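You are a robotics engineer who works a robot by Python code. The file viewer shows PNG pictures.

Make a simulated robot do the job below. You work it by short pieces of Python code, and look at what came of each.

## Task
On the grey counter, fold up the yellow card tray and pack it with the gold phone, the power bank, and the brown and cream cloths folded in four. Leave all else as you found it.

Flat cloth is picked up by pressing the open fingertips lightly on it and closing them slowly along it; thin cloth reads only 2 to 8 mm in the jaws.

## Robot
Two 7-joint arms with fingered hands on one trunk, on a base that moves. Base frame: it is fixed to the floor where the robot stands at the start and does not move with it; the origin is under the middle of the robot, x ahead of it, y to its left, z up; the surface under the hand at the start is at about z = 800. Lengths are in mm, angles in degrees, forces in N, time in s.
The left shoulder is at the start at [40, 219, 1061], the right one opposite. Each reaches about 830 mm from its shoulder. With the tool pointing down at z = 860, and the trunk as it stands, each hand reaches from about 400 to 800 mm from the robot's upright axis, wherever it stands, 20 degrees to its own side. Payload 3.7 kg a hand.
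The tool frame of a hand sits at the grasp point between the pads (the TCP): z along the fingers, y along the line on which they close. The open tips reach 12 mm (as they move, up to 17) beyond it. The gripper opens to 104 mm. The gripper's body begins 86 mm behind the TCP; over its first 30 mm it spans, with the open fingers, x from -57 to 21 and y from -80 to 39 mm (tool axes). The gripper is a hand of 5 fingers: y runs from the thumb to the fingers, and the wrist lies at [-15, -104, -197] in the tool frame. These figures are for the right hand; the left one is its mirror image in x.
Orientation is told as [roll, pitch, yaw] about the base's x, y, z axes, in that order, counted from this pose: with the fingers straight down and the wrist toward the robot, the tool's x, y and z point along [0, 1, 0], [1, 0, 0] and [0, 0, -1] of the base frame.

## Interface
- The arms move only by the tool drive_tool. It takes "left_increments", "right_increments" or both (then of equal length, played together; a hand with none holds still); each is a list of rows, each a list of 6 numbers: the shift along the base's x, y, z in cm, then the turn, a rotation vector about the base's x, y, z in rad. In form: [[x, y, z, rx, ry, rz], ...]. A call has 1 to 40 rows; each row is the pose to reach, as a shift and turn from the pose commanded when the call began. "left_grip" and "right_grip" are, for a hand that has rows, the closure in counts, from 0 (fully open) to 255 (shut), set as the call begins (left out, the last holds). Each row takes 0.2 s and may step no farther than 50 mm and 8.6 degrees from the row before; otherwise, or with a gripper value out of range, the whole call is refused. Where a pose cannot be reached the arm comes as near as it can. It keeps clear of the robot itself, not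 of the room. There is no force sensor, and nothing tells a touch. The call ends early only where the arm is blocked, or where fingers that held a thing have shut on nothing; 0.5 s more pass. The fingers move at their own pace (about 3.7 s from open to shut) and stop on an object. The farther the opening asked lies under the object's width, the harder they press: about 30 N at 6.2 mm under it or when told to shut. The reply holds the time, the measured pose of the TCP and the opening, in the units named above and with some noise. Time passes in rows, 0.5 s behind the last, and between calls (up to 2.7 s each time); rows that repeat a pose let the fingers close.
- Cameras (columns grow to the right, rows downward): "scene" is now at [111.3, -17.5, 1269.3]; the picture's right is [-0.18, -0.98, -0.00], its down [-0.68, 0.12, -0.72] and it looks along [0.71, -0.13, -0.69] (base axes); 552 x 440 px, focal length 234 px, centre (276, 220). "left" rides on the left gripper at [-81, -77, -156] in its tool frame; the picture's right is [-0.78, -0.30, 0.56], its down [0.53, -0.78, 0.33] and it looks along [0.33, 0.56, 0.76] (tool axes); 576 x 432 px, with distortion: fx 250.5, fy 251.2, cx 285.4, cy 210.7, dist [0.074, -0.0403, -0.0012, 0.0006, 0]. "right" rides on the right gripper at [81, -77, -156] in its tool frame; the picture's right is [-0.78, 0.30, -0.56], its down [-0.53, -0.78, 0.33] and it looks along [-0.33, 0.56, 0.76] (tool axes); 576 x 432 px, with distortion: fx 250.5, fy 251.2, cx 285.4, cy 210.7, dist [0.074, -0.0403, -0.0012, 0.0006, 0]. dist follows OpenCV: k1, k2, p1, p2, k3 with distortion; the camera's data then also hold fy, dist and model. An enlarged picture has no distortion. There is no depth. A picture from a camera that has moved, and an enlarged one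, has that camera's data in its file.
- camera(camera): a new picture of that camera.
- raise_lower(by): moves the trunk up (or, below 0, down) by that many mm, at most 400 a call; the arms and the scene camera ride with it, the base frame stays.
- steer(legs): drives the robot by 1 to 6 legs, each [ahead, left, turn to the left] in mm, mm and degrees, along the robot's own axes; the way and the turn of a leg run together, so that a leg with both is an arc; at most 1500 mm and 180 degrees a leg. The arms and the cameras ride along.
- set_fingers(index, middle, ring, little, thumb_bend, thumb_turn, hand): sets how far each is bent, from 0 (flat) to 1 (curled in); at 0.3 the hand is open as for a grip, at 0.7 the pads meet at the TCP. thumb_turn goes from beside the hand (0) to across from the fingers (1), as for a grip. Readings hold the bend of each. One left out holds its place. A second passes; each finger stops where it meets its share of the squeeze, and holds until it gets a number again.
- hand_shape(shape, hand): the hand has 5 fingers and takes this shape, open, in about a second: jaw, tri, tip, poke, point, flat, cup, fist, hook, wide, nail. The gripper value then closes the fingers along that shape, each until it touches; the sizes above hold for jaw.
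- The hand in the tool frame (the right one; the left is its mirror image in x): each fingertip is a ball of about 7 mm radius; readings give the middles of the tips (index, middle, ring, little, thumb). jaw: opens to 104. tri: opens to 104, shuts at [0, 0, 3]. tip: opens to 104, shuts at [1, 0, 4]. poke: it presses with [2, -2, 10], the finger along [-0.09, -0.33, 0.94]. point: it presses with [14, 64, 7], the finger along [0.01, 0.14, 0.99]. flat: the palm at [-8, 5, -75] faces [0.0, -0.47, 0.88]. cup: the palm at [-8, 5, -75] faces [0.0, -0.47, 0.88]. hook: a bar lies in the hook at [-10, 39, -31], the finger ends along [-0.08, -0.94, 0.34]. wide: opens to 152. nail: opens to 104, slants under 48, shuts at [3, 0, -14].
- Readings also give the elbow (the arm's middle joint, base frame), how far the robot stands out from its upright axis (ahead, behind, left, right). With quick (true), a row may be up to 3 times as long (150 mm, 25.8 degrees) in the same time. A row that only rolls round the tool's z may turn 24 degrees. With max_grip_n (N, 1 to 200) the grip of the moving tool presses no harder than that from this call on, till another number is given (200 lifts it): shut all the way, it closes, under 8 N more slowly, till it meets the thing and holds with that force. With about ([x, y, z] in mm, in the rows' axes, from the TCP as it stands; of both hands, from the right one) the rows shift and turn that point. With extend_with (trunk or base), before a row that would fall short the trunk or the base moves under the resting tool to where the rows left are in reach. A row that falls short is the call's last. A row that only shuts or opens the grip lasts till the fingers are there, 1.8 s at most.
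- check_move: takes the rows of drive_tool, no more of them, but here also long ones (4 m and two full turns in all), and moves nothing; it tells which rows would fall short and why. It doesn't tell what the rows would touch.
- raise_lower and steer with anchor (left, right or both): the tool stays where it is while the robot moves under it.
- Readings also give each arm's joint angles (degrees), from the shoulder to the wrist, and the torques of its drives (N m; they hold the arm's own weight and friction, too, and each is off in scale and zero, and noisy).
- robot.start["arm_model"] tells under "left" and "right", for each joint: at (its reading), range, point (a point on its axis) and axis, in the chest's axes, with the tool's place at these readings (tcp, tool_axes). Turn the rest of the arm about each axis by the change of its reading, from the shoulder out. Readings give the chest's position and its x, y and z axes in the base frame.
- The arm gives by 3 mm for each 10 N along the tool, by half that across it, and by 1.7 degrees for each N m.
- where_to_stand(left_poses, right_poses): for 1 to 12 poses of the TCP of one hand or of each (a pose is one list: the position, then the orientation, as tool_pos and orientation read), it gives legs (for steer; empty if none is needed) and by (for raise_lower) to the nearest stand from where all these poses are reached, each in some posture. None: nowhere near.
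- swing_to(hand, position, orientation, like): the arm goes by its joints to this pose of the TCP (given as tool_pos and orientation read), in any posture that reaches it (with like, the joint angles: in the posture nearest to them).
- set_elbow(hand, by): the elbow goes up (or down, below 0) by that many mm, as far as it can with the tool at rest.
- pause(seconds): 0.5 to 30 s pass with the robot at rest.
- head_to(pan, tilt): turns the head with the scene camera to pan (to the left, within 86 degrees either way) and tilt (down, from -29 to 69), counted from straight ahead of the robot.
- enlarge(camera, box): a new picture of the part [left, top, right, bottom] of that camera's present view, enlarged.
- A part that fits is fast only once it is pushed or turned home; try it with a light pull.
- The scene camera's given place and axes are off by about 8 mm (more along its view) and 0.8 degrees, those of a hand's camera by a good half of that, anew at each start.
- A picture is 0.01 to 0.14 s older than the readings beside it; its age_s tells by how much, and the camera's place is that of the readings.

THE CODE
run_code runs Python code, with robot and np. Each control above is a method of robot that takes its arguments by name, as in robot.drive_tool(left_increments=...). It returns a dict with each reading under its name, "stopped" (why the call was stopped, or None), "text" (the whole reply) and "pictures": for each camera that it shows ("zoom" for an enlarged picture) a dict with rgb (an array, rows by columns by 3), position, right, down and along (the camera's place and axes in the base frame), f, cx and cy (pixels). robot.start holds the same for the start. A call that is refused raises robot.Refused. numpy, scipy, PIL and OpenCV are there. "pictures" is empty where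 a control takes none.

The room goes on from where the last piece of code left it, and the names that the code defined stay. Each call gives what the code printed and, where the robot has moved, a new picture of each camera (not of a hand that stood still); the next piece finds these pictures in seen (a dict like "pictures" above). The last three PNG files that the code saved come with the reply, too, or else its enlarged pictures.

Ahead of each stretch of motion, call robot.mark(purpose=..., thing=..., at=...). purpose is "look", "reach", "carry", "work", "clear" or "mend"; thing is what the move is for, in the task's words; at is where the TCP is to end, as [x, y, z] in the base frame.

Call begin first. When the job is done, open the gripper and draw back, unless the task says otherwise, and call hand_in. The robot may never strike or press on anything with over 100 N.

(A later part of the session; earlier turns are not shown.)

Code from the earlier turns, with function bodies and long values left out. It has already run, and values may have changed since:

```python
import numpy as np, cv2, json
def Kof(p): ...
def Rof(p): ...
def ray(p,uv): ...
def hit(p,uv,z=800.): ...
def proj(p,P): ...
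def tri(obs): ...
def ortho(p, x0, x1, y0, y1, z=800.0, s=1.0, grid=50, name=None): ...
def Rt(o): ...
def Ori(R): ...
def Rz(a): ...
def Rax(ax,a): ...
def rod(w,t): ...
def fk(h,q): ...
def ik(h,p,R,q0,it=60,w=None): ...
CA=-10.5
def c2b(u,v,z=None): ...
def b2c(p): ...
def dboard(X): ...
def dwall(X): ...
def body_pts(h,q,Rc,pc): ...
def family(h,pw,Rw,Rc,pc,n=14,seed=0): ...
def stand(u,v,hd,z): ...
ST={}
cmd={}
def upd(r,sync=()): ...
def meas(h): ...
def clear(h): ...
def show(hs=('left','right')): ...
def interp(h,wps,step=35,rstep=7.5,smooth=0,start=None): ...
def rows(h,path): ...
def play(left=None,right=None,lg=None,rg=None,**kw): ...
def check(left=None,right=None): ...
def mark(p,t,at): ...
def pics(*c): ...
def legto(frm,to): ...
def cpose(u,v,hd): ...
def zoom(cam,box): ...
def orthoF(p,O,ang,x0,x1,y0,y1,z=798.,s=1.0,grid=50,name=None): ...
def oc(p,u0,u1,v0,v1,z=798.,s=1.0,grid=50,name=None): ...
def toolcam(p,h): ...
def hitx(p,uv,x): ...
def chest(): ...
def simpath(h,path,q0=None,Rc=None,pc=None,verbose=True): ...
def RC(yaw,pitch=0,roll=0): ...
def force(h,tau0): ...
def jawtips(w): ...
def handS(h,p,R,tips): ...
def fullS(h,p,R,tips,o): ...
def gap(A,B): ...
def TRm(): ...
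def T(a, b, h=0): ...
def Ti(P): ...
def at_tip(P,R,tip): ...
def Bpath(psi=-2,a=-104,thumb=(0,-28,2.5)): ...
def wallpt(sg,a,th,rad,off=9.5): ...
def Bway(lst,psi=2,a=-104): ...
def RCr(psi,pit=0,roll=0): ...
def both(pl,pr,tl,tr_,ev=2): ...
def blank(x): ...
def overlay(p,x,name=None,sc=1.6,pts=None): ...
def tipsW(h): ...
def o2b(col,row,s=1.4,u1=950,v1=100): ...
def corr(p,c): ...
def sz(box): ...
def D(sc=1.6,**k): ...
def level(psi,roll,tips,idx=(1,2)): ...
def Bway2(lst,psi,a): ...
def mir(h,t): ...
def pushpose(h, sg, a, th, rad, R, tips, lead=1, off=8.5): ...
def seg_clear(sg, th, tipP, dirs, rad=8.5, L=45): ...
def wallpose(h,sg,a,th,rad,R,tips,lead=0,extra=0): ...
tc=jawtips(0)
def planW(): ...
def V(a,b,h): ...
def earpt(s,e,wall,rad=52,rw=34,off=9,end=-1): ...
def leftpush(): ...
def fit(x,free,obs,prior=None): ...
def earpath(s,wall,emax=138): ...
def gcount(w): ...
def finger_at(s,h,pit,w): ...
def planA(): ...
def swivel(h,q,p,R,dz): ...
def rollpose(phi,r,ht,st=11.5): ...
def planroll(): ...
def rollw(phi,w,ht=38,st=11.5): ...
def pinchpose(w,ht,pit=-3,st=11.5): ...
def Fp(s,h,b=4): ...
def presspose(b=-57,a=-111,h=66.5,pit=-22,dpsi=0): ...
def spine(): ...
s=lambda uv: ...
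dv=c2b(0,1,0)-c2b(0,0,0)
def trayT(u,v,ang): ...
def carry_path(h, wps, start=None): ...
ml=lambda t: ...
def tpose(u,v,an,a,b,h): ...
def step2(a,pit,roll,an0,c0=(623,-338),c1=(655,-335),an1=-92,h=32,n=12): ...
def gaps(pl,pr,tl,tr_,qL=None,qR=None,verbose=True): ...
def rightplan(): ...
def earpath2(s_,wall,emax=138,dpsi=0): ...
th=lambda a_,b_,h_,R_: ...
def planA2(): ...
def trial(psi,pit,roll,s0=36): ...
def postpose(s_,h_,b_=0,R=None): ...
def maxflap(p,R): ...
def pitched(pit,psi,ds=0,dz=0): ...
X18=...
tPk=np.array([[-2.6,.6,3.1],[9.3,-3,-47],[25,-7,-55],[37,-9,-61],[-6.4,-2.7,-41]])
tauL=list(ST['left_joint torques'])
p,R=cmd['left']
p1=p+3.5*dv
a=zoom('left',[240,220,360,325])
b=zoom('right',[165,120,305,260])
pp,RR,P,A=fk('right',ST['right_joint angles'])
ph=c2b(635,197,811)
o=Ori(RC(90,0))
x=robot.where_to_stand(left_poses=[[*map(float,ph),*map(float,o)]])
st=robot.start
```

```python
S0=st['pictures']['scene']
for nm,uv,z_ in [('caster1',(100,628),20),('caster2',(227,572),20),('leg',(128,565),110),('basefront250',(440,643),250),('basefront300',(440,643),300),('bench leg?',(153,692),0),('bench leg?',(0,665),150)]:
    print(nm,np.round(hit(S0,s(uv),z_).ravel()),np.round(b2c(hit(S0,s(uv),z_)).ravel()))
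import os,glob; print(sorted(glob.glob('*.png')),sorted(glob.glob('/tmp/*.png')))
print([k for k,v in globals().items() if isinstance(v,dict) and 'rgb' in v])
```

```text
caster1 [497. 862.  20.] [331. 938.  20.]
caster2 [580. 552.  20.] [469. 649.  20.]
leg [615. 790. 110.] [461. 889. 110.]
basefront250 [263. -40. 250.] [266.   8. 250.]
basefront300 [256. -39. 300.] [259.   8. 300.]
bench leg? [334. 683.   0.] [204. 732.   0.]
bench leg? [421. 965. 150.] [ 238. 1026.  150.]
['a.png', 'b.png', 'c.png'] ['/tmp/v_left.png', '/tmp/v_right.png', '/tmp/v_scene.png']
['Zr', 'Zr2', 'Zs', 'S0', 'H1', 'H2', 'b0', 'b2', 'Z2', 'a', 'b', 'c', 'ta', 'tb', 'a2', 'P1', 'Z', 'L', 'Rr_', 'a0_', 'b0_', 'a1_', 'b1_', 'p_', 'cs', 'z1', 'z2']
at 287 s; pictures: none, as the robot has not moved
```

```python
def stand(u,v,hd,z): 
    x=cpose(u,v,hd); return Rz(x[2]),np.array([x[0],x[1],z])
def fam(h,p,R,S,n=16):
    f=family(h,p,R,*S,n=n)
    if not f: return 'none'
    f=[x for x in f if x[1]>3]
    if not f: return 'limit'
    b=max(f,key=lambda x:min(x[1]*3,x[2],x[3]))
    return 'n%d q%s mg %.0f board %.0f wall %.0f (wall range %.0f..%.0f) elb %s'%(len(f),b[0].round().astype(int).tolist(),b[1],b[2],b[3],min(x[3] for x in f),max(x[3] for x in f),b[4].round().astype(int).tolist())
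PS=dict(phone=(c2b(627,196,811),RC(90,0)),phoneup=(c2b(627,170,900),RC(90,0)),bank=(c2b(355,-320,813),RC(162,0)),bankup=(c2b(355,-320,890),RC(162,0)),trayN=(c2b(660,-157,831),RC(92,-3)),put=(c2b(660,-90,815),RC(90,0)),putup=(c2b(660,-90,900),RC(90,0)))
for S_ in [(400,-600,115,1180),(400,-605,120,1211),(360,-600,120,1211),(440,-605,120,1211)]:
    print(S_); S=stand(*S_)
    for k,(p,R) in PS.items(): print('  ',k,fam('right',p,R,S,10))
```

```text
(400, -600, 115, 1180)
   phone n10 q[54, 39, -31, 35, 41, -49, 11] mg 33 board 109 wall 180 (wall range 162..208) elb [667, -198, 1047]
   phoneup n10 q[47, 43, -14, 60, 32, -69, 14] mg 46 board 73 wall 151 (wall range 100..208) elb [696, -216, 1034]
   bank n8 q[18, 47, -60, 139, 22, -68, 28] mg 5 board 37 wall 99 (wall range 99..235) elb [748, -306, 967]
   bankup none
   trayN n7 q[-7, -4, 49, 134, 18, -89, -20] mg 10 board 121 wall 171 (wall range -39..171) elb [583, -499, 864]
   put n9 q[-4, 10, 38, 120, 16, -86, -5] mg 24 board 125 wall 175 (wall range -27..175) elb [645, -450, 870]
   putup n10 q[-5, 28, 34, 128, 27, -98, 13] mg 16 board 94 wall 117 (wall range -40..175) elb [730, -411, 907]
(400, -605, 120, 1211)
   phone n10 q[65, 51, -90, 34, 84, -31, 20] mg 32 board 109 wall 172 (wall range 172..208) elb [675, -177, 1122]
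   phoneup n10 q[39, 52, -16, 61, 39, -63, 19] mg 52 board 73 wall 135 (wall range 103..208) elb [712, -218, 1067]
   bank n8 q[15, 53, -63, 137, 15, -61, 35] mg 7 board 37 wall 99 (wall range 95..277) elb [748, -288, 1016]
   bankup none
   trayN n8 q[-14, -5, 53, 131, 22, -80, -18] mg 13 board 121 wall 171 (wall range -21..171) elb [594, -524, 901]
   put n8 q[-8, 7, 44, 118, 17, -80, -7] mg 26 board 125 wall 175 (wall range -15..175) elb [633, -462, 900]
   putup n9 q[-9, 20, 43, 127, 24, -94, 5] mg 17 board 94 wall 156 (wall range -29..175) elb [691, -428, 920]
(360, -600, 120, 1211)
   phone n10 q[46, 47, -26, 33, 49, -43, 4] mg 31 board 105 wall 208 (wall range 195..208) elb [639, -195, 1070]
   phoneup n10 q[36, 57, -18, 60, 46, -60, 16] mg 55 board 73 wall 149 (wall range 126..208) elb [698, -222, 1081]
   bank n6 q[17, 63, -71, 140, 10, -53, 42] mg 4 board 37 wall 106 (wall range 95..140) elb [741, -275, 1061]
   bankup none
   trayN n8 q[-53, 31, 39, 128, 31, -53, 27] mg 13 board 121 wall 66 (wall range 1..171) elb [781, -546, 1037]
   put n9 q[-17, 16, 45, 115, 26, -75, -3] mg 29 board 125 wall 175 (wall range 24..175) elb [652, -472, 919]
   putup n9 q[-14, 23, 49, 124, 31, -91, 2] mg 20 board 94 wall 170 (wall range 8..175) elb [677, -436, 931]
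(440, -605, 120, 1211)
   phone n10 q[51, 44, -43, 37, 48, -43, 21] mg 35 board 109 wall 151 (wall range 145..208) elb [696, -189, 1076]
   phoneup n10 q[47, 17, 36, 63, -8, -73, -12] mg 40 board 73 wall 208 (wall range 79..208) elb [587, -212, 1019]
   bank n8 q[15, 43, -60, 133, 16, -67, 30] mg 11 board 37 wall 99 (wall range 99..221) elb [748, -297, 978]
   bankup none
   trayN n6 q[-5, -15, 53, 134, 13, -82, -25] mg 8 board 121 wall 171 (wall range -63..171) elb [561, -511, 902]
   put n8 q[-5, 2, 41, 120, 10, -81, -7] mg 24 board 125 wall 175 (wall range -45..175) elb [636, -461, 895]
   putup n10 q[-7, 20, 35, 129, 19, -95, 11] mg 15 board 94 wall 124 (wall range -60..175) elb [723, -422, 918]
at 287 s; pictures: none, as the robot has not moved
```

```python
def rob(ah,lf,z,S=None):
    x,y,hd=ST['robot x, y, heading'] if S is None else S
    return np.array([x,y,0])+Rz(hd)@np.array([ah,lf,z])
HD=lambda:ST['robot x, y, heading'][2]-CA
p,R=cmd['left']; pr,Rr=cmd['right']
CL=(rob(470,190,1140),RC(HD()-5,-15))
pl=interp('left',[(p+[0,0,22],R),(p+[0,0,65],R),(c2b(560,-370,1050),RC(20,-17)),(c2b(500,-300,1125),RC(35,-15)),CL],step=40,smooth=1)
pr0=pr+[0,0,8]
prp=[(pr,Rr),(pr0,Rr),(pr0,Rr),(pr0,Rr),(pr0,Rr),(pr0,Rr)]+interp('right',[(c2b(647,-232,pr0[2]),Rr)],step=22,start=(pr0,Rr))
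print(b2c(CL[0]),len(pl),len(prp)); gaps(pl,prp,tPk,tc); check(left=pl,right=prp)
for hd in(120,124,128): print(hd,fam('right',*PS['phone'],stand(340,-605,hd,1211),8))
for hd in(72,80): 
    for k in('bank','bankup'): print(hd,k,fam('right',*PS[k],stand(340,-605,hd,1211),8))
    print(hd,'put',fam('right',c2b(690,-15,815),RC(90,0),stand(340,-605,hd,1211),8))
```

```text
[ 483.2 -227.9 1140. ] 13 15
left end q [114.8  59.1 -98.6 128.6  59.7 -71.3  71.4] elbow c [  82.  -223.5 1285.4] min board 60 wall 256 err 0.0
right end q [ 59.5   6.9 -72.9  60.   53.9 -45.5   6.1] elbow c [ 681.3 -637.1 1058. ] min board 136 wall 93 err 0.0
gaps [23, 25, 33, 46, 58, 77, 84, 91, 107, 129, 151, 169, 185, 169, 155]
left every row is in reach
left fingertips at the last pose, as now bent (base frame): [[433.0, -315.0, 1138.0], [415.0, -312.0, 1185.0], [402.0, -301.0, 1191.0], [393.0, -292.0, 1198.0], [425.0, -324.0, 1179.0]]
right every row is in reach
right fingertips at the last pose, as now bent (base frame): [[591.0, -335.0, 829.0], [606.0, -338.0, 831.0], [622.0, -341.0, 834.0], [637.0, -340.0, 846.0], [593.0, -353.0, 831.0]]
120 n8 q[54, 49, -47, 23, 70, -38, -2] mg 21 board 90 wall 208 (wall range 208..208) elb [617, -188, 1094]
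124 n8 q[65, 60, -101, 32, 110, -26, 4] mg 30 board 105 wall 208 (wall range 208..208) elb [632, -173, 1135]
128 n8 q[67, 67, -110, 38, 116, -22, 5] mg 36 board 108 wall 208 (wall range 202..208) elb [634, -165, 1151]
72 bank n7 q[26, 17, -62, 112, 45, -73, -21] mg 32 board 37 wall 173 (wall range 111..288) elb [674, -524, 938]
72 bankup n8 q[104, 8, -130, 120, 44, -19, 54] mg 17 board 43 wall 165 (wall range 104..255) elb [682, -351, 1277]
72 put n8 q[59, 18, -62, 48, 52, -46, 9] mg 41 board 155 wall 125 (wall range 109..145) elb [722, -408, 1062]
80 bank n8 q[1, 3, -33, 118, 30, -90, -41] mg 25 board 37 wall 278 (wall range 104..286) elb [569, -584, 895]
80 bankup n8 q[102, 17, -130, 126, 37, -25, 59] mg 17 board 43 wall 154 (wall range 98..268) elb [693, -321, 1264]
80 put n8 q[41, 19, -24, 62, 30, -59, 0] mg 42 board 155 wall 145 (wall range 78..145) elb [695, -412, 998]
at 287 s; pictures: scene
```

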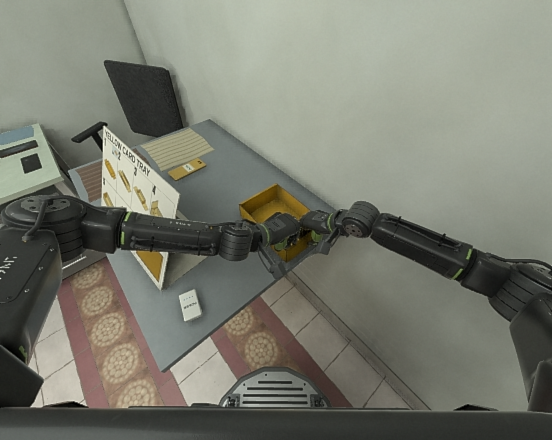

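```python
mark('carry','yellow card tray',prp[-1][0])
r=play(left=pl,right=prp); show()
c=sz([170,130,330,270]); overlay(c,None,'c.png')
```

```text
t 291.1 stopped None base [165.0, -742.1, 36.0] chest z 1212.0
left pos [ 433.2 -312.  1140.3] c [ 482.8 -227.8 1140.3] ori [-0.2, -15.0, 31.2] err [-0.4  0.1  0.3] w 0.0 poke
    q [113.8, 59.8, -96.2, 130.0, 59.9, -72.9, 71.5] elbow c [  82.8 -221.4 1282. ] clear board 111 wall 421
right pos [ 594.3 -345.6  831.8] c [ 647.3 -231.5  831.8] ori [-0.3, -2.8, 81.6] err [ 0.4  0.4 -0.4] w 9.4 jaw
    q [58.9, 7.4, -71.9, 62.3, 51.7, -46.9, 7.3] elbow c [ 685.  -638.9 1054. ] clear board 134 wall 163
at 291 s; pictures: scene, right, left, c.png
```

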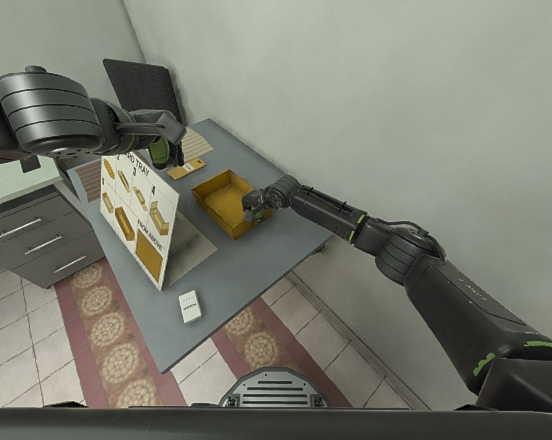

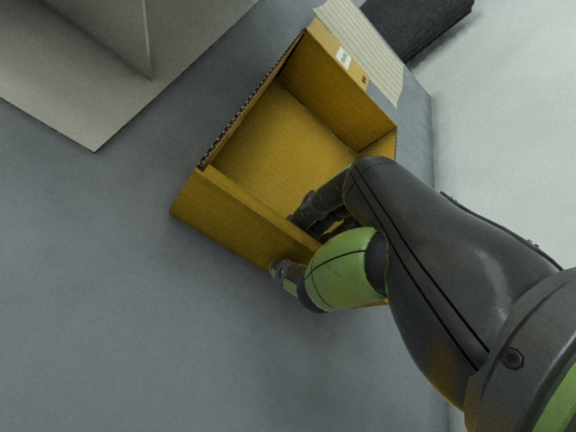

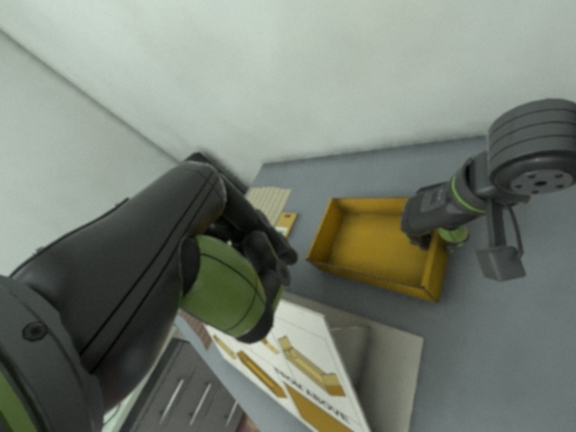

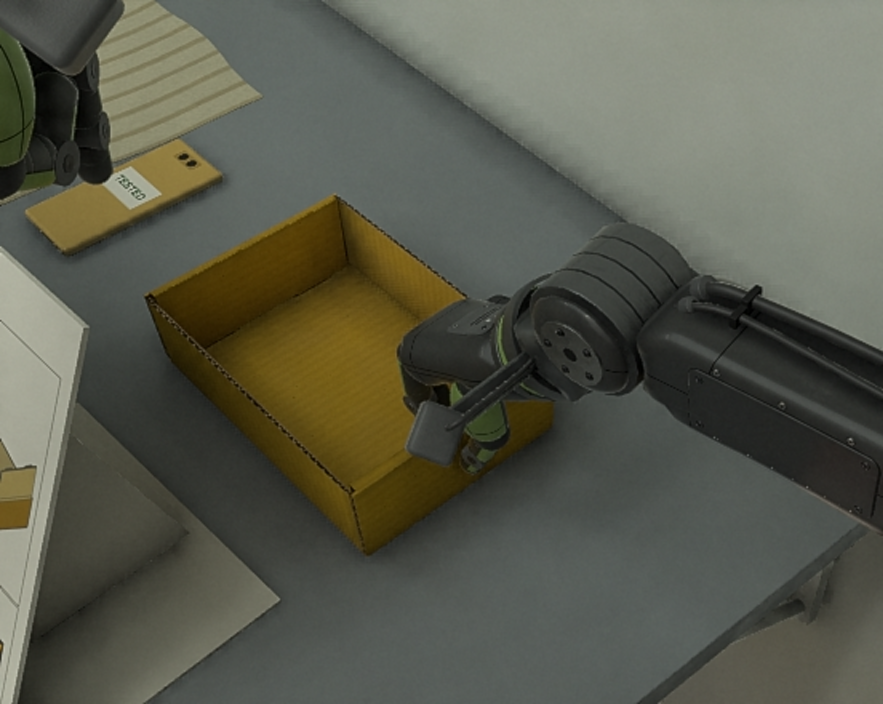

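```python
for uv in[(26,212),(62,251),(222,175),(178,139)]: print(np.round(b2c(hit(c,s(uv),805)).ravel()),end=' ')
XT=dict(X18,z=799,N=90,N1=90,N2=90,eNB=90,eNW=90,B=90,W=90,u=650,v=-117,ang=86)
XT=fit(XT,['u','v','ang'],[(c,D(wFW=(337,196),wFB=(146,298),cNB=(365,555),wNB=(350,491),cFB=(167,355),cNW=(552,430)))])
leg=legto(ST['robot x, y, heading'],cpose(338,-608,46.5)); print(leg)
mark('carry','yellow card tray',c2b(688,-139,832))
t0=ST['t']; r=upd(robot.steer(legs=[leg]),('left','right')); print(r['text'][:200]); show(); print(ST['t']-t0,b2c(np.array([*ST['robot x, y, heading'][:2],0])))
c=sz([150,130,330,290]); overlay(c,None,'c.png')
```

```text
[561. 220. 805.] [559. 156. 805.] [703. 153. 805.] [703. 222. 805.] {'u': 641.6, 'v': -116.1, 'ang': 89.9} res [1.8 0.3 1.6 2.6 3.7 5.9]
[94.3438606633959, 33.6599587299508, 0.0]
t: 292.9
left_tool_pos: [490.1, -229.7, 1140.0]
left_orientation: [-0.2, -14.9, 31.0]
left_width: 0.0
left_shape: poke
left_bend: [0.71, 0.93, 0.95, 0.96, 1.0, 1.0]
left_fingertips: [[-2.9, 0.4, 3.3],
t 292.9 stopped None base [214.5, -661.8, 35.8] chest z 1212.0
left pos [ 490.1 -229.7 1140. ] c [ 523.8 -136.5 1140. ] ori [-0.2, -14.9, 31.0] err [0. 0. 0.] w 0.0 poke
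    q [113.8, 59.8, -96.2, 130.0, 59.9, -72.9, 71.5] elbow c [ 123.9 -129.6 1281.9] clear board 110 wall 380
right pos [ 650.7 -263.7  831.6] c [ 687.9 -140.7  831.6] ori [-0.2, -2.8, 81.4] err [0. 0. 0.] w 9.5 jaw
    q [58.9, 7.5, -71.9, 62.4, 51.7, -46.9, 7.4] elbow c [ 725.1 -549.1 1054. ] clear board 142 wall 122
1.7999999999999545 [ 331.5 -611.6    0. ]
at 293 s; pictures: scene, right, left, c.png
```

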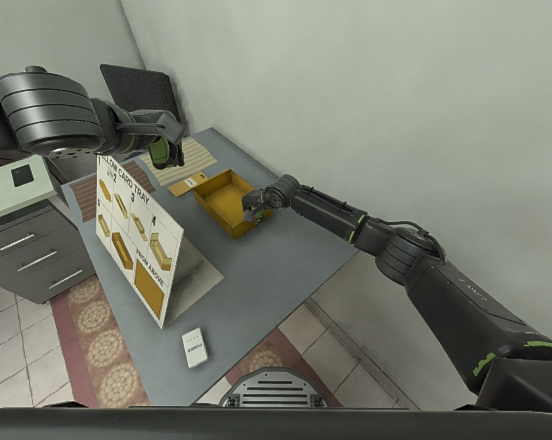

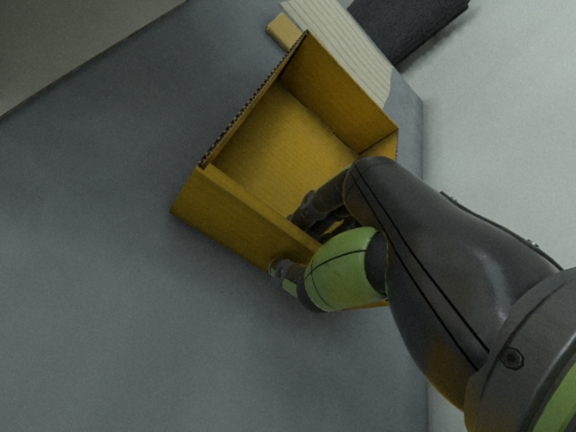

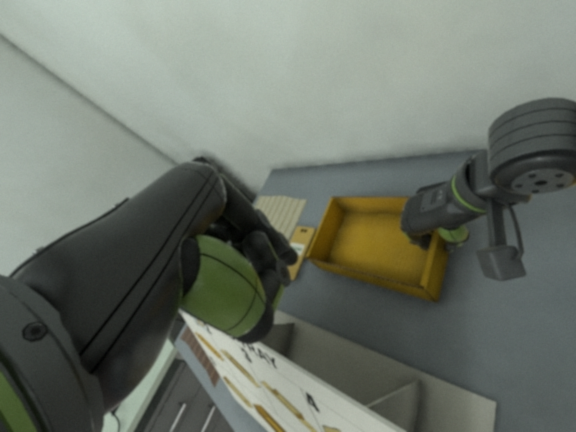

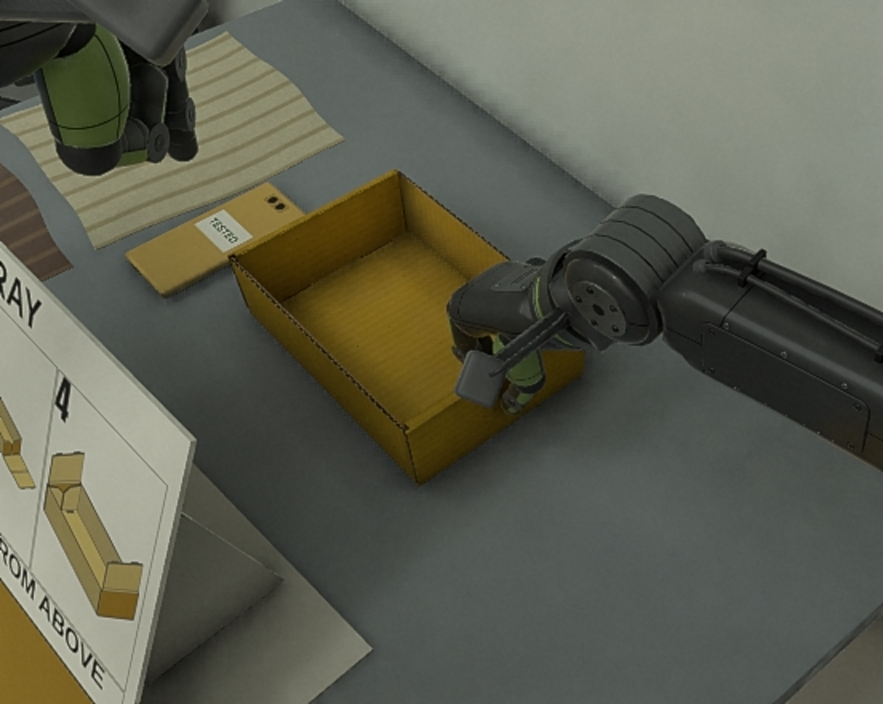

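```python
p,R=cmd['right']; Rf=RC(90,0)
pr_=[(p,R)]*3+interp('right',[(p+[0,0,62],R),(c2b(668,-95,912),Rf)],step=30)
check(right=pr_)
mark('clear','yellow card tray',pr_[-1][0])
r=play(right=pr_,rg=gcount(86),max_grip_n=200); show(('right',))
mark('reach','gold phone',c2b(628,190,811))
t0=ST['t']; r=upd(robot.steer(legs=[[0,0,36]],anchor='right'),('left','right')); show(); print(ST['t']-t0)
L=pics('left')[0]; c=sz([200,100,440,290]); overlay(c,None,'c.png')
```

```text
right every row is in reach
right fingertips at the last pose, as now bent (base frame): [[636.0, -205.0, 909.0], [652.0, -207.0, 912.0], [667.0, -210.0, 914.0], [682.0, -211.0, 926.0], [637.0, -224.0, 910.0]]
t 296.0 stopped None base [214.4, -661.8, 35.8] chest z 1212.1
right pos [ 638.4 -215.2  912.6] c [666.9 -95.3 912.6] ori [0.1, 0.2, 79.6] err [-1.1 -0.1  0.6] w 85.2 jaw
    q [69.8, -2.0, -71.5, 53.4, 57.0, -55.8, 9.4] elbow c [ 704.3 -495.9 1109. ] clear board 98 wall 145
t 301.6 stopped None base [216.5, -657.6, 71.9] chest z 1212.3
left pos [ 183.9 -152.3 1140.1] c [ 208.6 -116.2 1140.1] ori [-0.1, -14.9, 67.2] err [0. 0. 0.] w 0.0 poke
    q [113.7, 59.9, -96.3, 129.9, 59.8, -72.7, 71.4] elbow c [-119.9 -346.7 1282. ] clear board 253 wall 613
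right pos [ 637.9 -214.8  912.6] c [666.4 -95.  912.6] ori [0.1, -0.2, 79.7] err [0. 0. 0.] w 85.2 jaw
    q [56.9, 54.1, -63.6, 98.6, 49.6, -60.3, 37.8] elbow c [ 822.4 -459.7 1111. ] clear board 99 wall 25
5.600000000000023
at 302 s; pictures: scene, right, left, c.png
```

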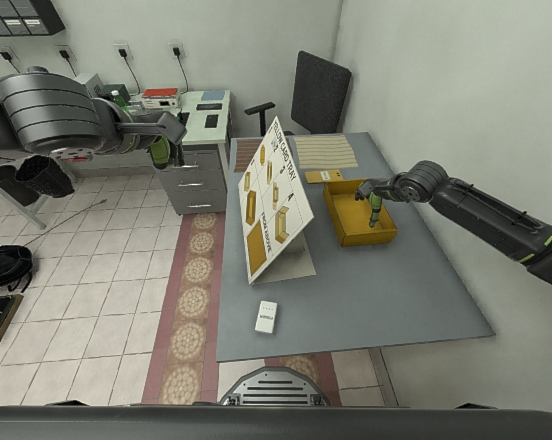

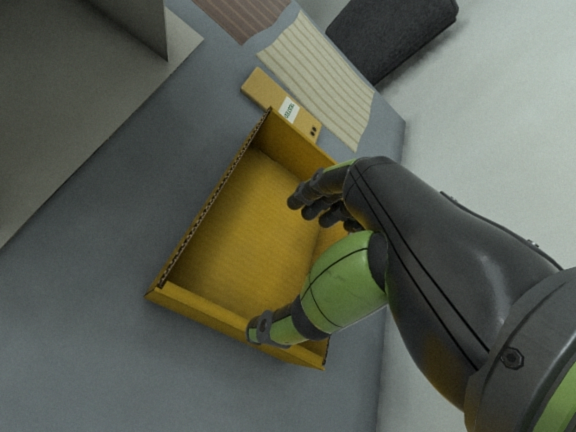

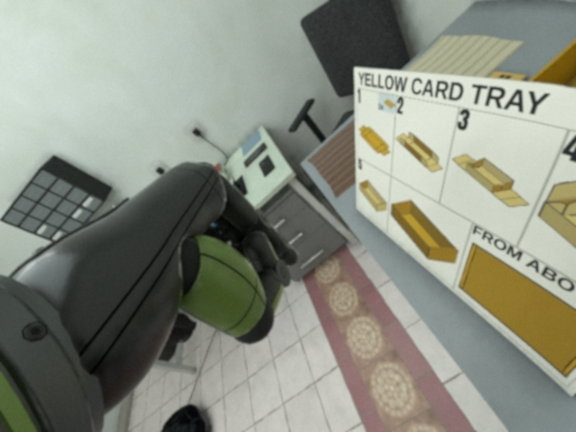

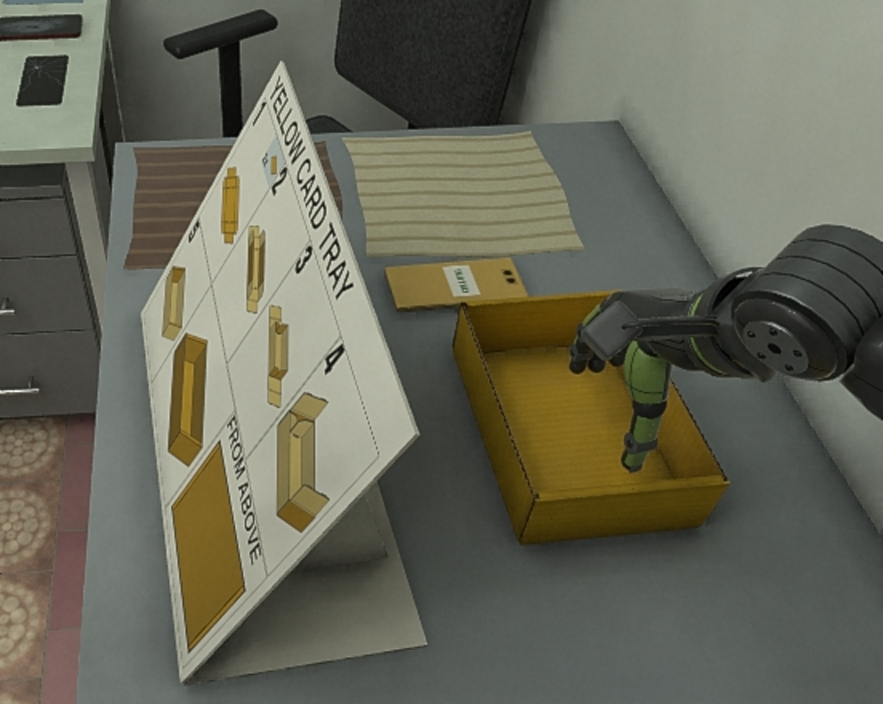

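```python
for uv in[(385,267),(397,305),(515,257)]: print(np.round(b2c(hit(c,s(uv),805)).ravel()),end=' ')
pr_=interp('right',[(c2b(638,58,905),Rf)],step=35); simpath('right',pr_); check(right=pr_)
mark('reach','gold phone',c2b(628,190,811))
r=play(right=pr_); show(('right',))
if clear('right')[1]>60:
    r=upd(robot.steer(legs=[[0,0,42]],anchor='right'),('left','right')); show()
Rr_=pics('right')[0]; overlay(Rr_,None,'b.png')
```

```text
[563. 225. 805.] [563. 161. 805.] [712. 223. 805.] right end q [ 69.   24.1 -64.9  49.2  55.2 -53.4  16.9] elbow c [ 703.8 -335.2 1114.8] min board 78 wall 42 err 0.0
right every row is in reach
right fingertips at the last pose, as now bent (base frame): [[640.0, -9.0, 901.0], [656.0, -12.0, 901.0], [673.0, -15.0, 905.0], [687.0, -18.0, 920.0], [627.0, -109.0, 902.0]]
t 303.6 stopped None base [216.5, -657.6, 71.9] chest z 1212.3
right pos [636.2 -58.6 905. ] c [636.2  58.3 905. ] ori [0.1, -0.2, 79.8] err [-1.7  0.6  0. ] w 85.2 jaw
    q [68.2, 24.6, -63.3, 51.2, 53.6, -54.2, 17.4] elbow c [ 706.6 -339.1 1111. ] clear board 75 wall 141
t 309.9 stopped None base [214.1, -660.5, 114.0] chest z 1211.9
left pos [-146.6 -304.1 1140.5] c [ -88.7 -325.7 1140.5] ori [-0.1, -14.9, 109.2] err [0. 0. 0.] w 0.0 poke
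    q [113.6, 59.8, -96.3, 129.5, 59.8, -72.5, 71.3] elbow c [-179.2 -716.9 1281.2] clear board 463 wall 716
right pos [637.3 -59.1 904.3] c [637.4  58.  904.3] ori [0.2, 0.1, 79.7] err [0. 0. 0.] w 85.2 jaw
    q [35.5, 98.9, -64.7, 92.8, 64.0, -31.7, 52.0] elbow c [ 758.3 -283.7 1243.1] clear board 79 wall 88
at 310 s; pictures: scene, right, left, b.png
```

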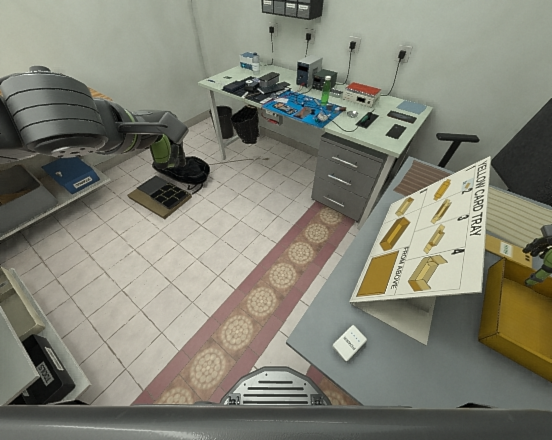

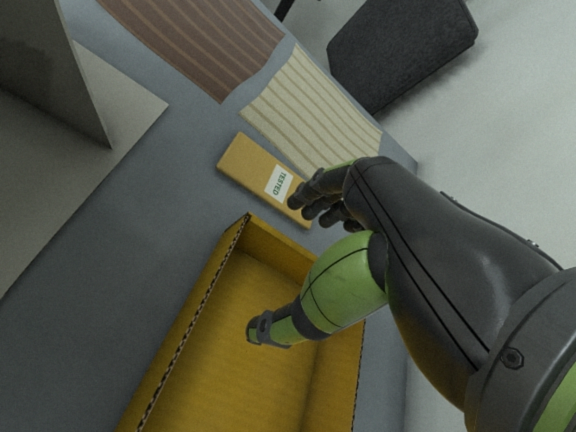

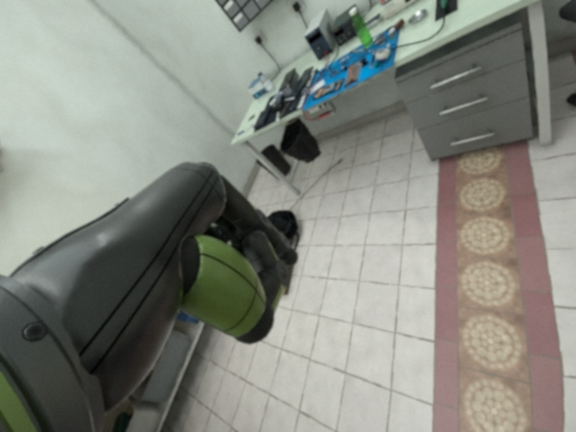

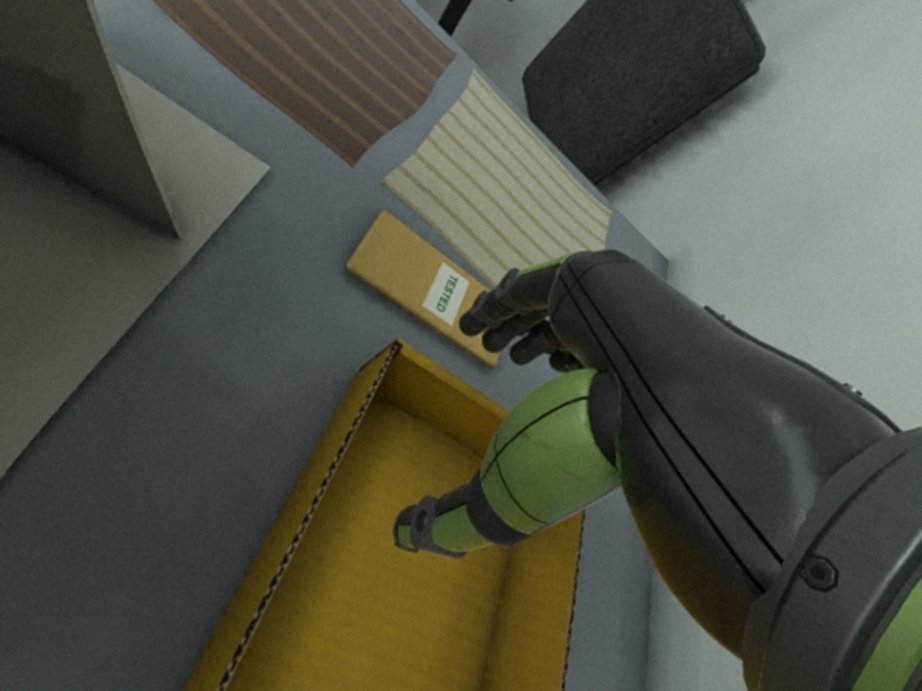

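```python
b=zoom('right',[205,120,335,240]); overlay(b,None,'b.png')
c=sz([465,215,551,300]); overlay(c,None,'c.png')
b2=zoom('right',[100,195,400,431]); overlay(b2,None,'a.png')
```

```text
at 310 s; pictures: b.png, c.png, a.png
```

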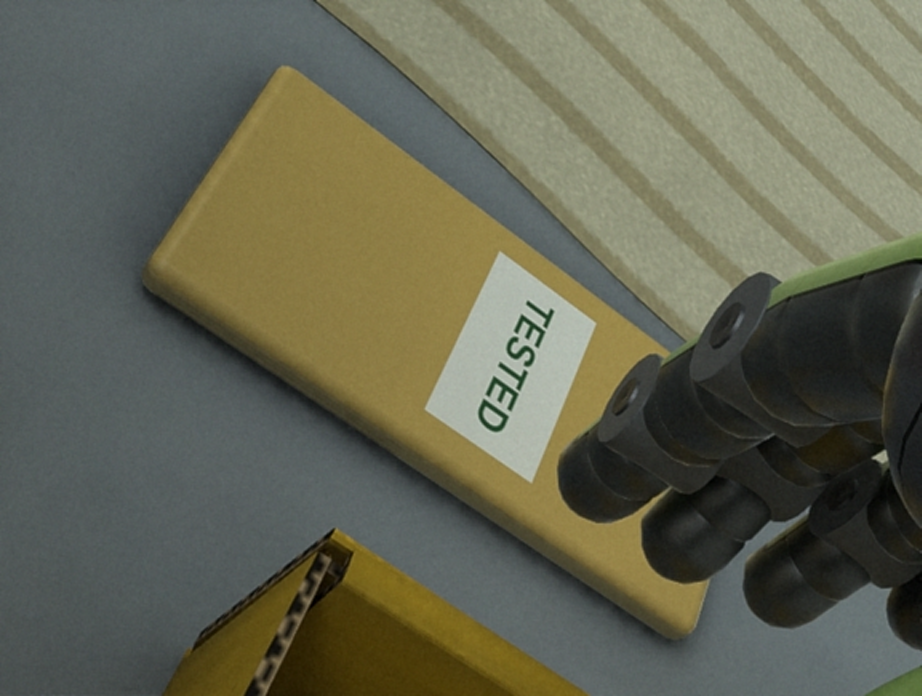

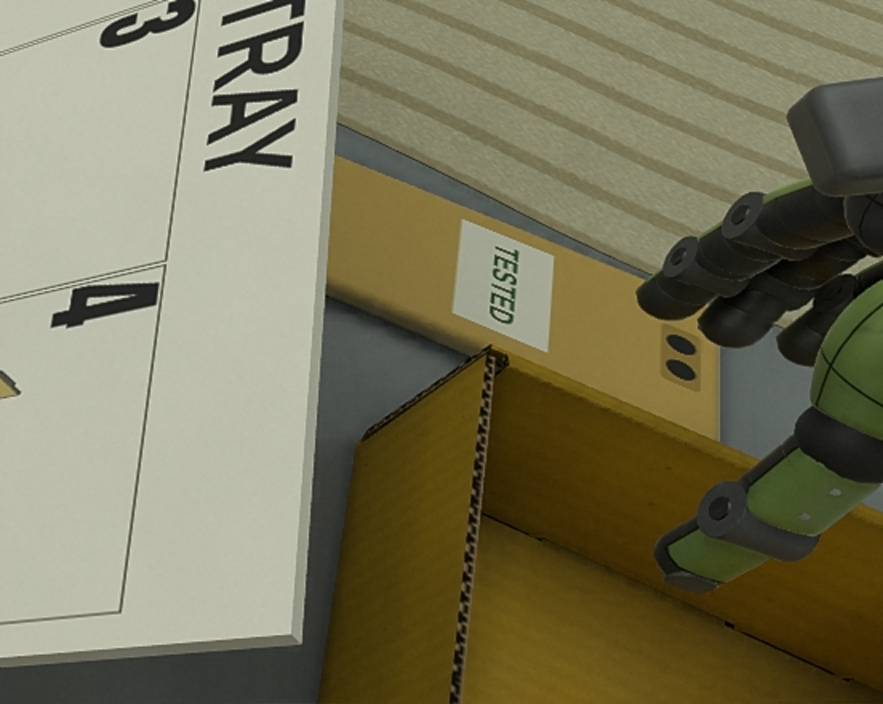

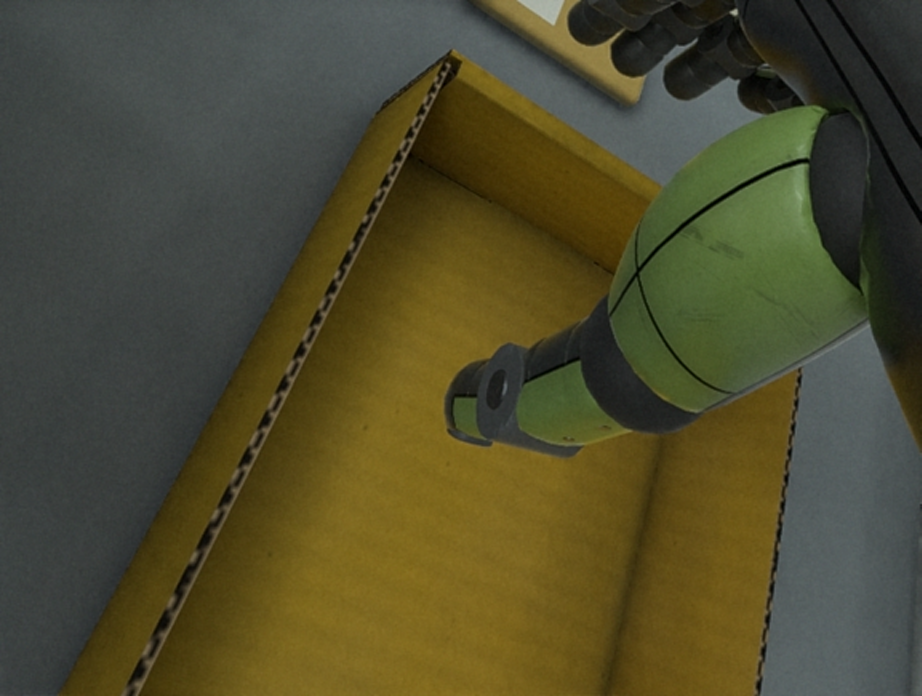

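```python
for l,rr in[((499,251),(461,219)),((596,323),(554,256)),((532,483),(548,353)),((426,409),(452,313))]:
    o=tri([(b,s(l)),(c,s(rr))]); print('label',b2c(o[0]).round(1),o[1],b2c(hit(b,s(l),806)).ravel().round(1))
for uv,z_ in[((284,62),806),((143,268),805),((695,628),805),((141,286),798),((683,643),798),((313,0),798),((690,340),798)]: print(uv,b2c(hit(b,s(uv),z_)).ravel().round(1))
XT=fit(dict(XT,u=682,v=-25),['u','v','ang','B','W'],[(b2,D(wFB=(448,64),cFB=(374,117),wNB_wFB=(133,692),wNW_wFW=(760,690),wFW_wNW_2=(798,372),cFW_cNW=(660,445),cFW_cNW_2=(607,690),cFB_cNB=(60,692)))])
overlay(b2,XT,'a.png')
```

```text
label [629.5 225.5 801.6] [1.9 1.9] [627.5 223.3 806. ]
label [662.6 232.  795.9] [1.6 1.6] [657.5 223.7 806. ]
label [662.1 178.3 796.9] [0.9 0.9] [657.7 171.9 806. ]
label [630.6 175.9 799.5] [1.3 1.3] [627.9 171.9 806. ]
(284, 62) [562.8 229.8 806. ]
(143, 268) [562.3 161.  805. ]
(695, 628) [710.4 165.1 805. ]
(141, 286) [564.1 161.9 798. ]
(683, 643) [712.7 164.5 798. ]
(313, 0) [560.7 260.2 798. ]
(690, 340) [687.6 247.2 798. ]
{'u': 687.8, 'v': -22.5, 'ang': 89.5, 'B': 90.8, 'W': 86.4} res [0.3 0.5 0.  0.5 0.5 0.6 0.2 0.1]
at 310 s; pictures: a.png
```

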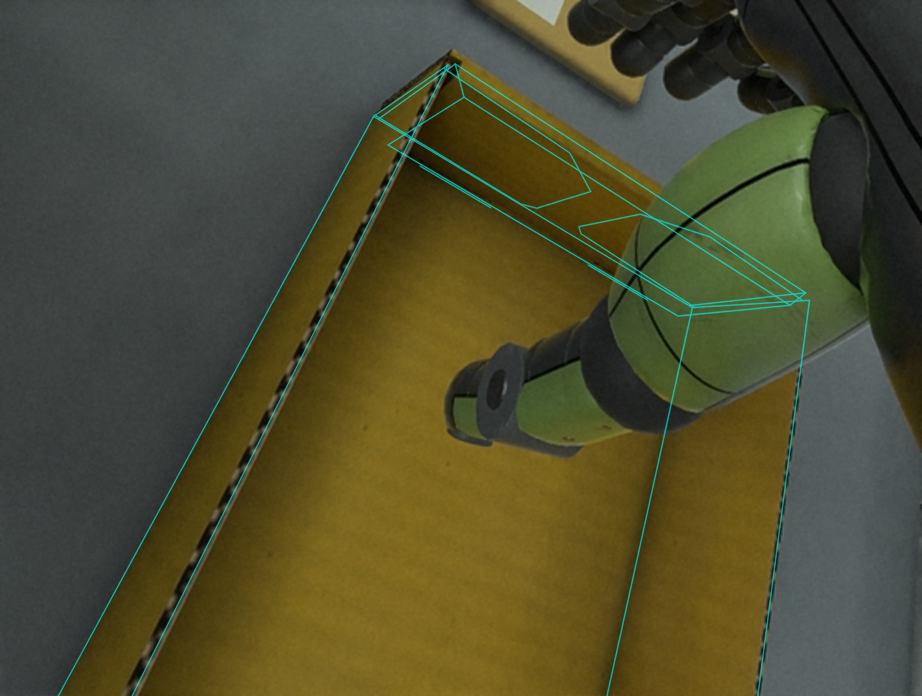

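```python
Rg=RC(91,0); G=c2b(632,196.5,809)
pr_=interp('right',[(c2b(632,165,897),Rg),(c2b(632,195,870),Rg),(G+[0,0,24],Rg)],step=35,smooth=1)
simpath('right',pr_); check(right=pr_+[(G+[0,0,-5],Rg)])
mark('reach','gold phone',G)
r=play(right=pr_,rg=gcount(79)); show(('right',)); print(np.round([b2c(t) for t in tipsW('right')],1))
b=zoom('right',[140,130,420,380]); overlay(b,None,'b.png',pts=np.array([c2b(562,161.5,805),c2b(562.5,230,805),c2b(711,164.5,805),c2b(711,233,805)]))
```

```text
right end q [ 48.9  60.9 -52.4  33.1  78.5 -37.7   1.2] elbow c [ 637.7 -189.6 1111.3] min board 79 wall 97 err 0.1
right every row is in reach
right fingertips at the last pose, as now bent (base frame): [[658.0, 128.0, 801.0], [675.0, 125.0, 801.0], [692.0, 122.0, 805.0], [705.0, 119.0, 820.0], [647.0, 28.0, 802.0]]
t 312.7 stopped None base [214.1, -660.5, 114.0] chest z 1211.9
right pos [655.5  78.2 834.5] c [630.3 196.3 834.5] ori [0.0, 0.2, 80.2] err [-1.7  0.2  1.5] w 79.9 jaw
    q [47.9, 62.2, -51.9, 36.0, 76.7, -38.2, 4.2] elbow c [ 643.9 -192.9 1113.1] clear board 102 wall 203
[[623.3 242.5 830.4]
 [641.3 243.6 830.6]
 [657.4 244.  833.9]
 [671.9 244.7 849.8]
 [630.8 149.8 831.6]]
at 313 s; pictures: scene, right, b.png
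```

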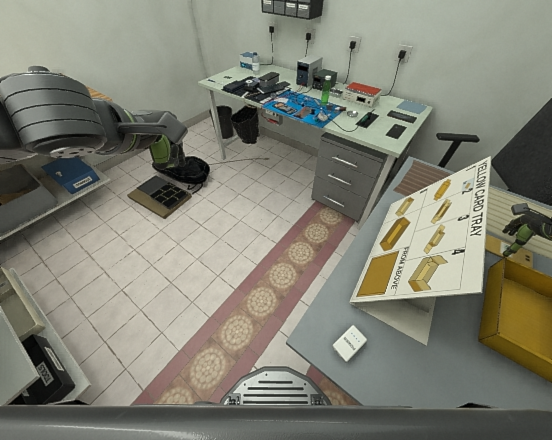

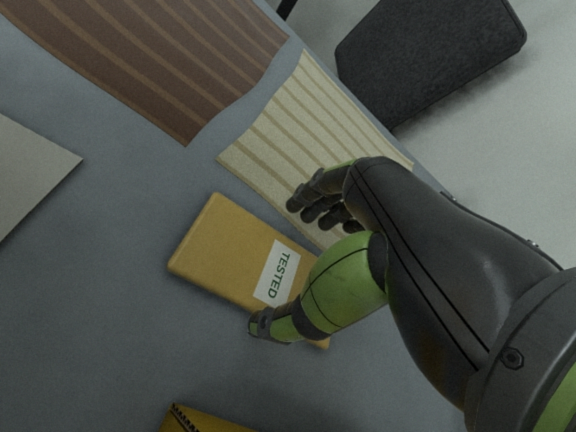

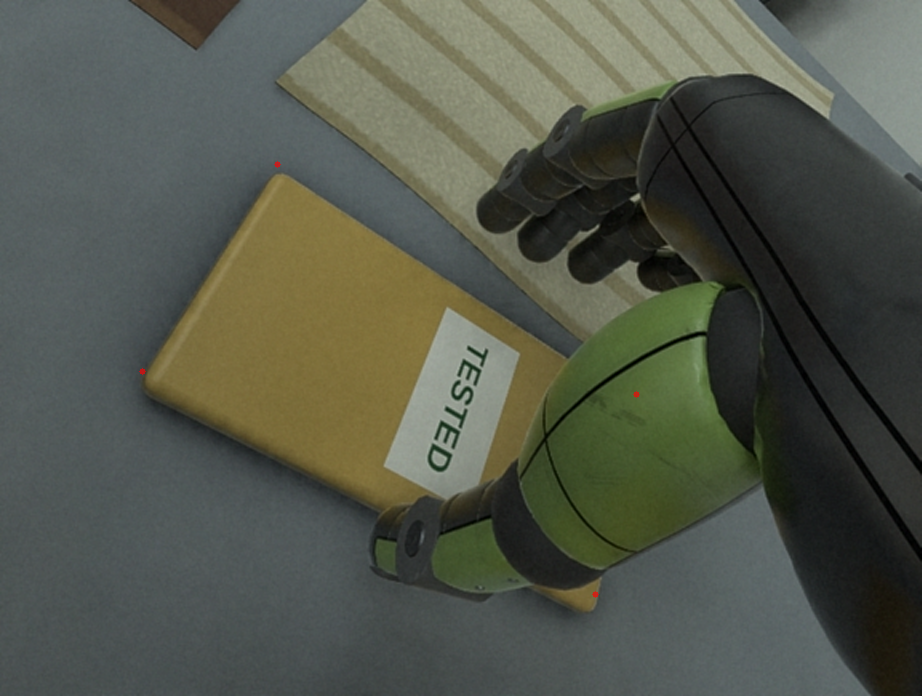

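```python
for l,uv0 in[((448,308),c2b(627.5,223.3,806)),((385,465),c2b(627.9,171.9,806)),((519,352),c2b(657.5,223.7,806))]:
    o=tri([(b,s(l)),(Rr_,proj(Rr_,np.array([uv0]))[0])]); print(b2c(o[0]).round(1),o[1])
for uv in[(279,172),(143,380),(600,603)]: print(b2c(hit(b,s(uv),803)).ravel().round(1))
G=c2b(632.5,196.5,809)
r=play(right=[(G+[0,0,10],Rg),(G+[0,0,1],Rg),(G+[0,0,-5],Rg)]); show(('right',))
```

```text
[625.2 215.  814.9] [0.2 0.2]
[625.9 166.7 813. ] [0. 0.]
[654.5 216.8 813.1] [0.1 0.1]
[564.3 229.3 803. ]
[563.5 160.3 803. ]
[715.3 163.3 803. ]
t 313.7 stopped None base [214.1, -660.5, 114.0] chest z 1212.0
right pos [656.7  79.4 810.9] c [631.2 197.7 810.9] ori [-0.1, -0.5, 80.2] err [-1.   1.5  6.9] w 79.0 jaw
    q [48.0, 57.4, -49.8, 27.4, 79.3, -35.2, -3.2] elbow c [ 622.6 -186.6 1098.8] clear board 89 wall 202
at 314 s; pictures: scene, right
```

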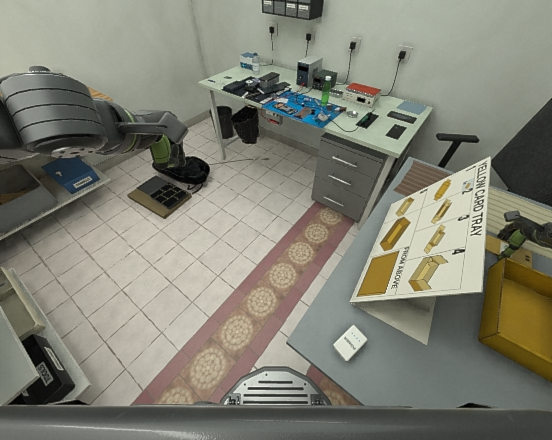

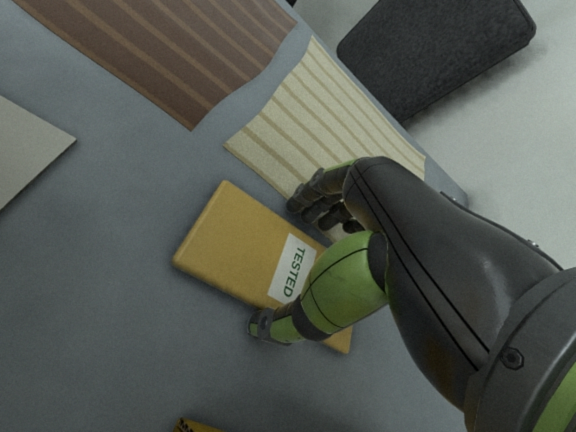

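```python
b=zoom('right',[225,150,385,360]); overlay(b,None,'b.png'); print(np.round([b2c(t) for t in tipsW('right')],1))
```

```text
[[624.3 243.9 807.4]
 [641.2 243.7 809.1]
 [658.4 245.4 811. ]
 [672.8 245.9 826.9]
 [631.3 149.8 807.9]]
at 314 s; pictures: b.png
```

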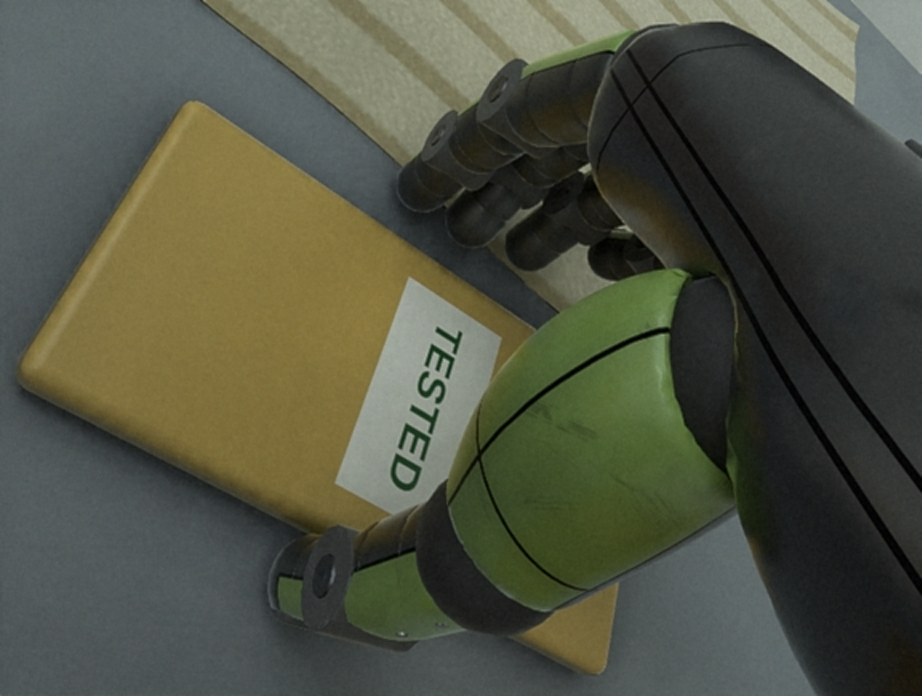

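```python
G1=G+[0,0,-1.5]-3.5*dv
mark('reach','gold phone',G1)
r=play(right=[(G1,Rg)]*4,rg=255,max_grip_n=18); show(('right',)); print(ST['right_fingertips'])
if 55<ST['right_width']<76:
    mark('carry','gold phone',G1+[0,0,85])
    r=play(right=[(G1+[0,0,z_],Rg) for z_ in(8,22,45)]); show(('right',)); print(ST['right_fingertips'])
b=zoom('right',[140,130,420,380]); overlay(b,None,'b.png')
```

```text
t 314.9 stopped None base [214.1, -660.4, 114.0] chest z 1212.0
right pos [655.9  76.6 811.1] c [631.  194.8 811.1] ori [0.0, -0.4, 80.3] err [-1.2  2.1  3.6] w 71.0 jaw
    q [46.3, 59.2, -50.3, 31.4, 78.4, -35.1, 0.3] elbow c [ 632.4 -190.9 1100.9] clear board 96 wall 202
[[6.4, 39.1, 3.4], [-10.5, 38.2, 2.7], [-28.1, 35.4, -0.2], [-42.0, 24.7, -11.8], [0.5, -48.0, 2.6]]
t 316.0 stopped None base [214.1, -660.5, 114.0] chest z 1211.9
right pos [656.   74.4 854.4] c [631.5 192.7 854.4] ori [-0.1, 0.1, 80.2] err [-1.1 -0.1  1.9] w 64.2 jaw
    q [47.0, 65.6, -50.9, 42.1, 74.5, -40.4, 8.3] elbow c [ 659.2 -198.3 1122.8] clear board 93 wall 187
[[6.1, 37.3, 3.8], [-11.3, 37.2, 4.1], [-27.4, 31.1, 0.1], [-42.3, 32.0, -12.0], [-0.1, -43.0, 3.3]]
at 316 s; pictures: scene, right, b.png
```

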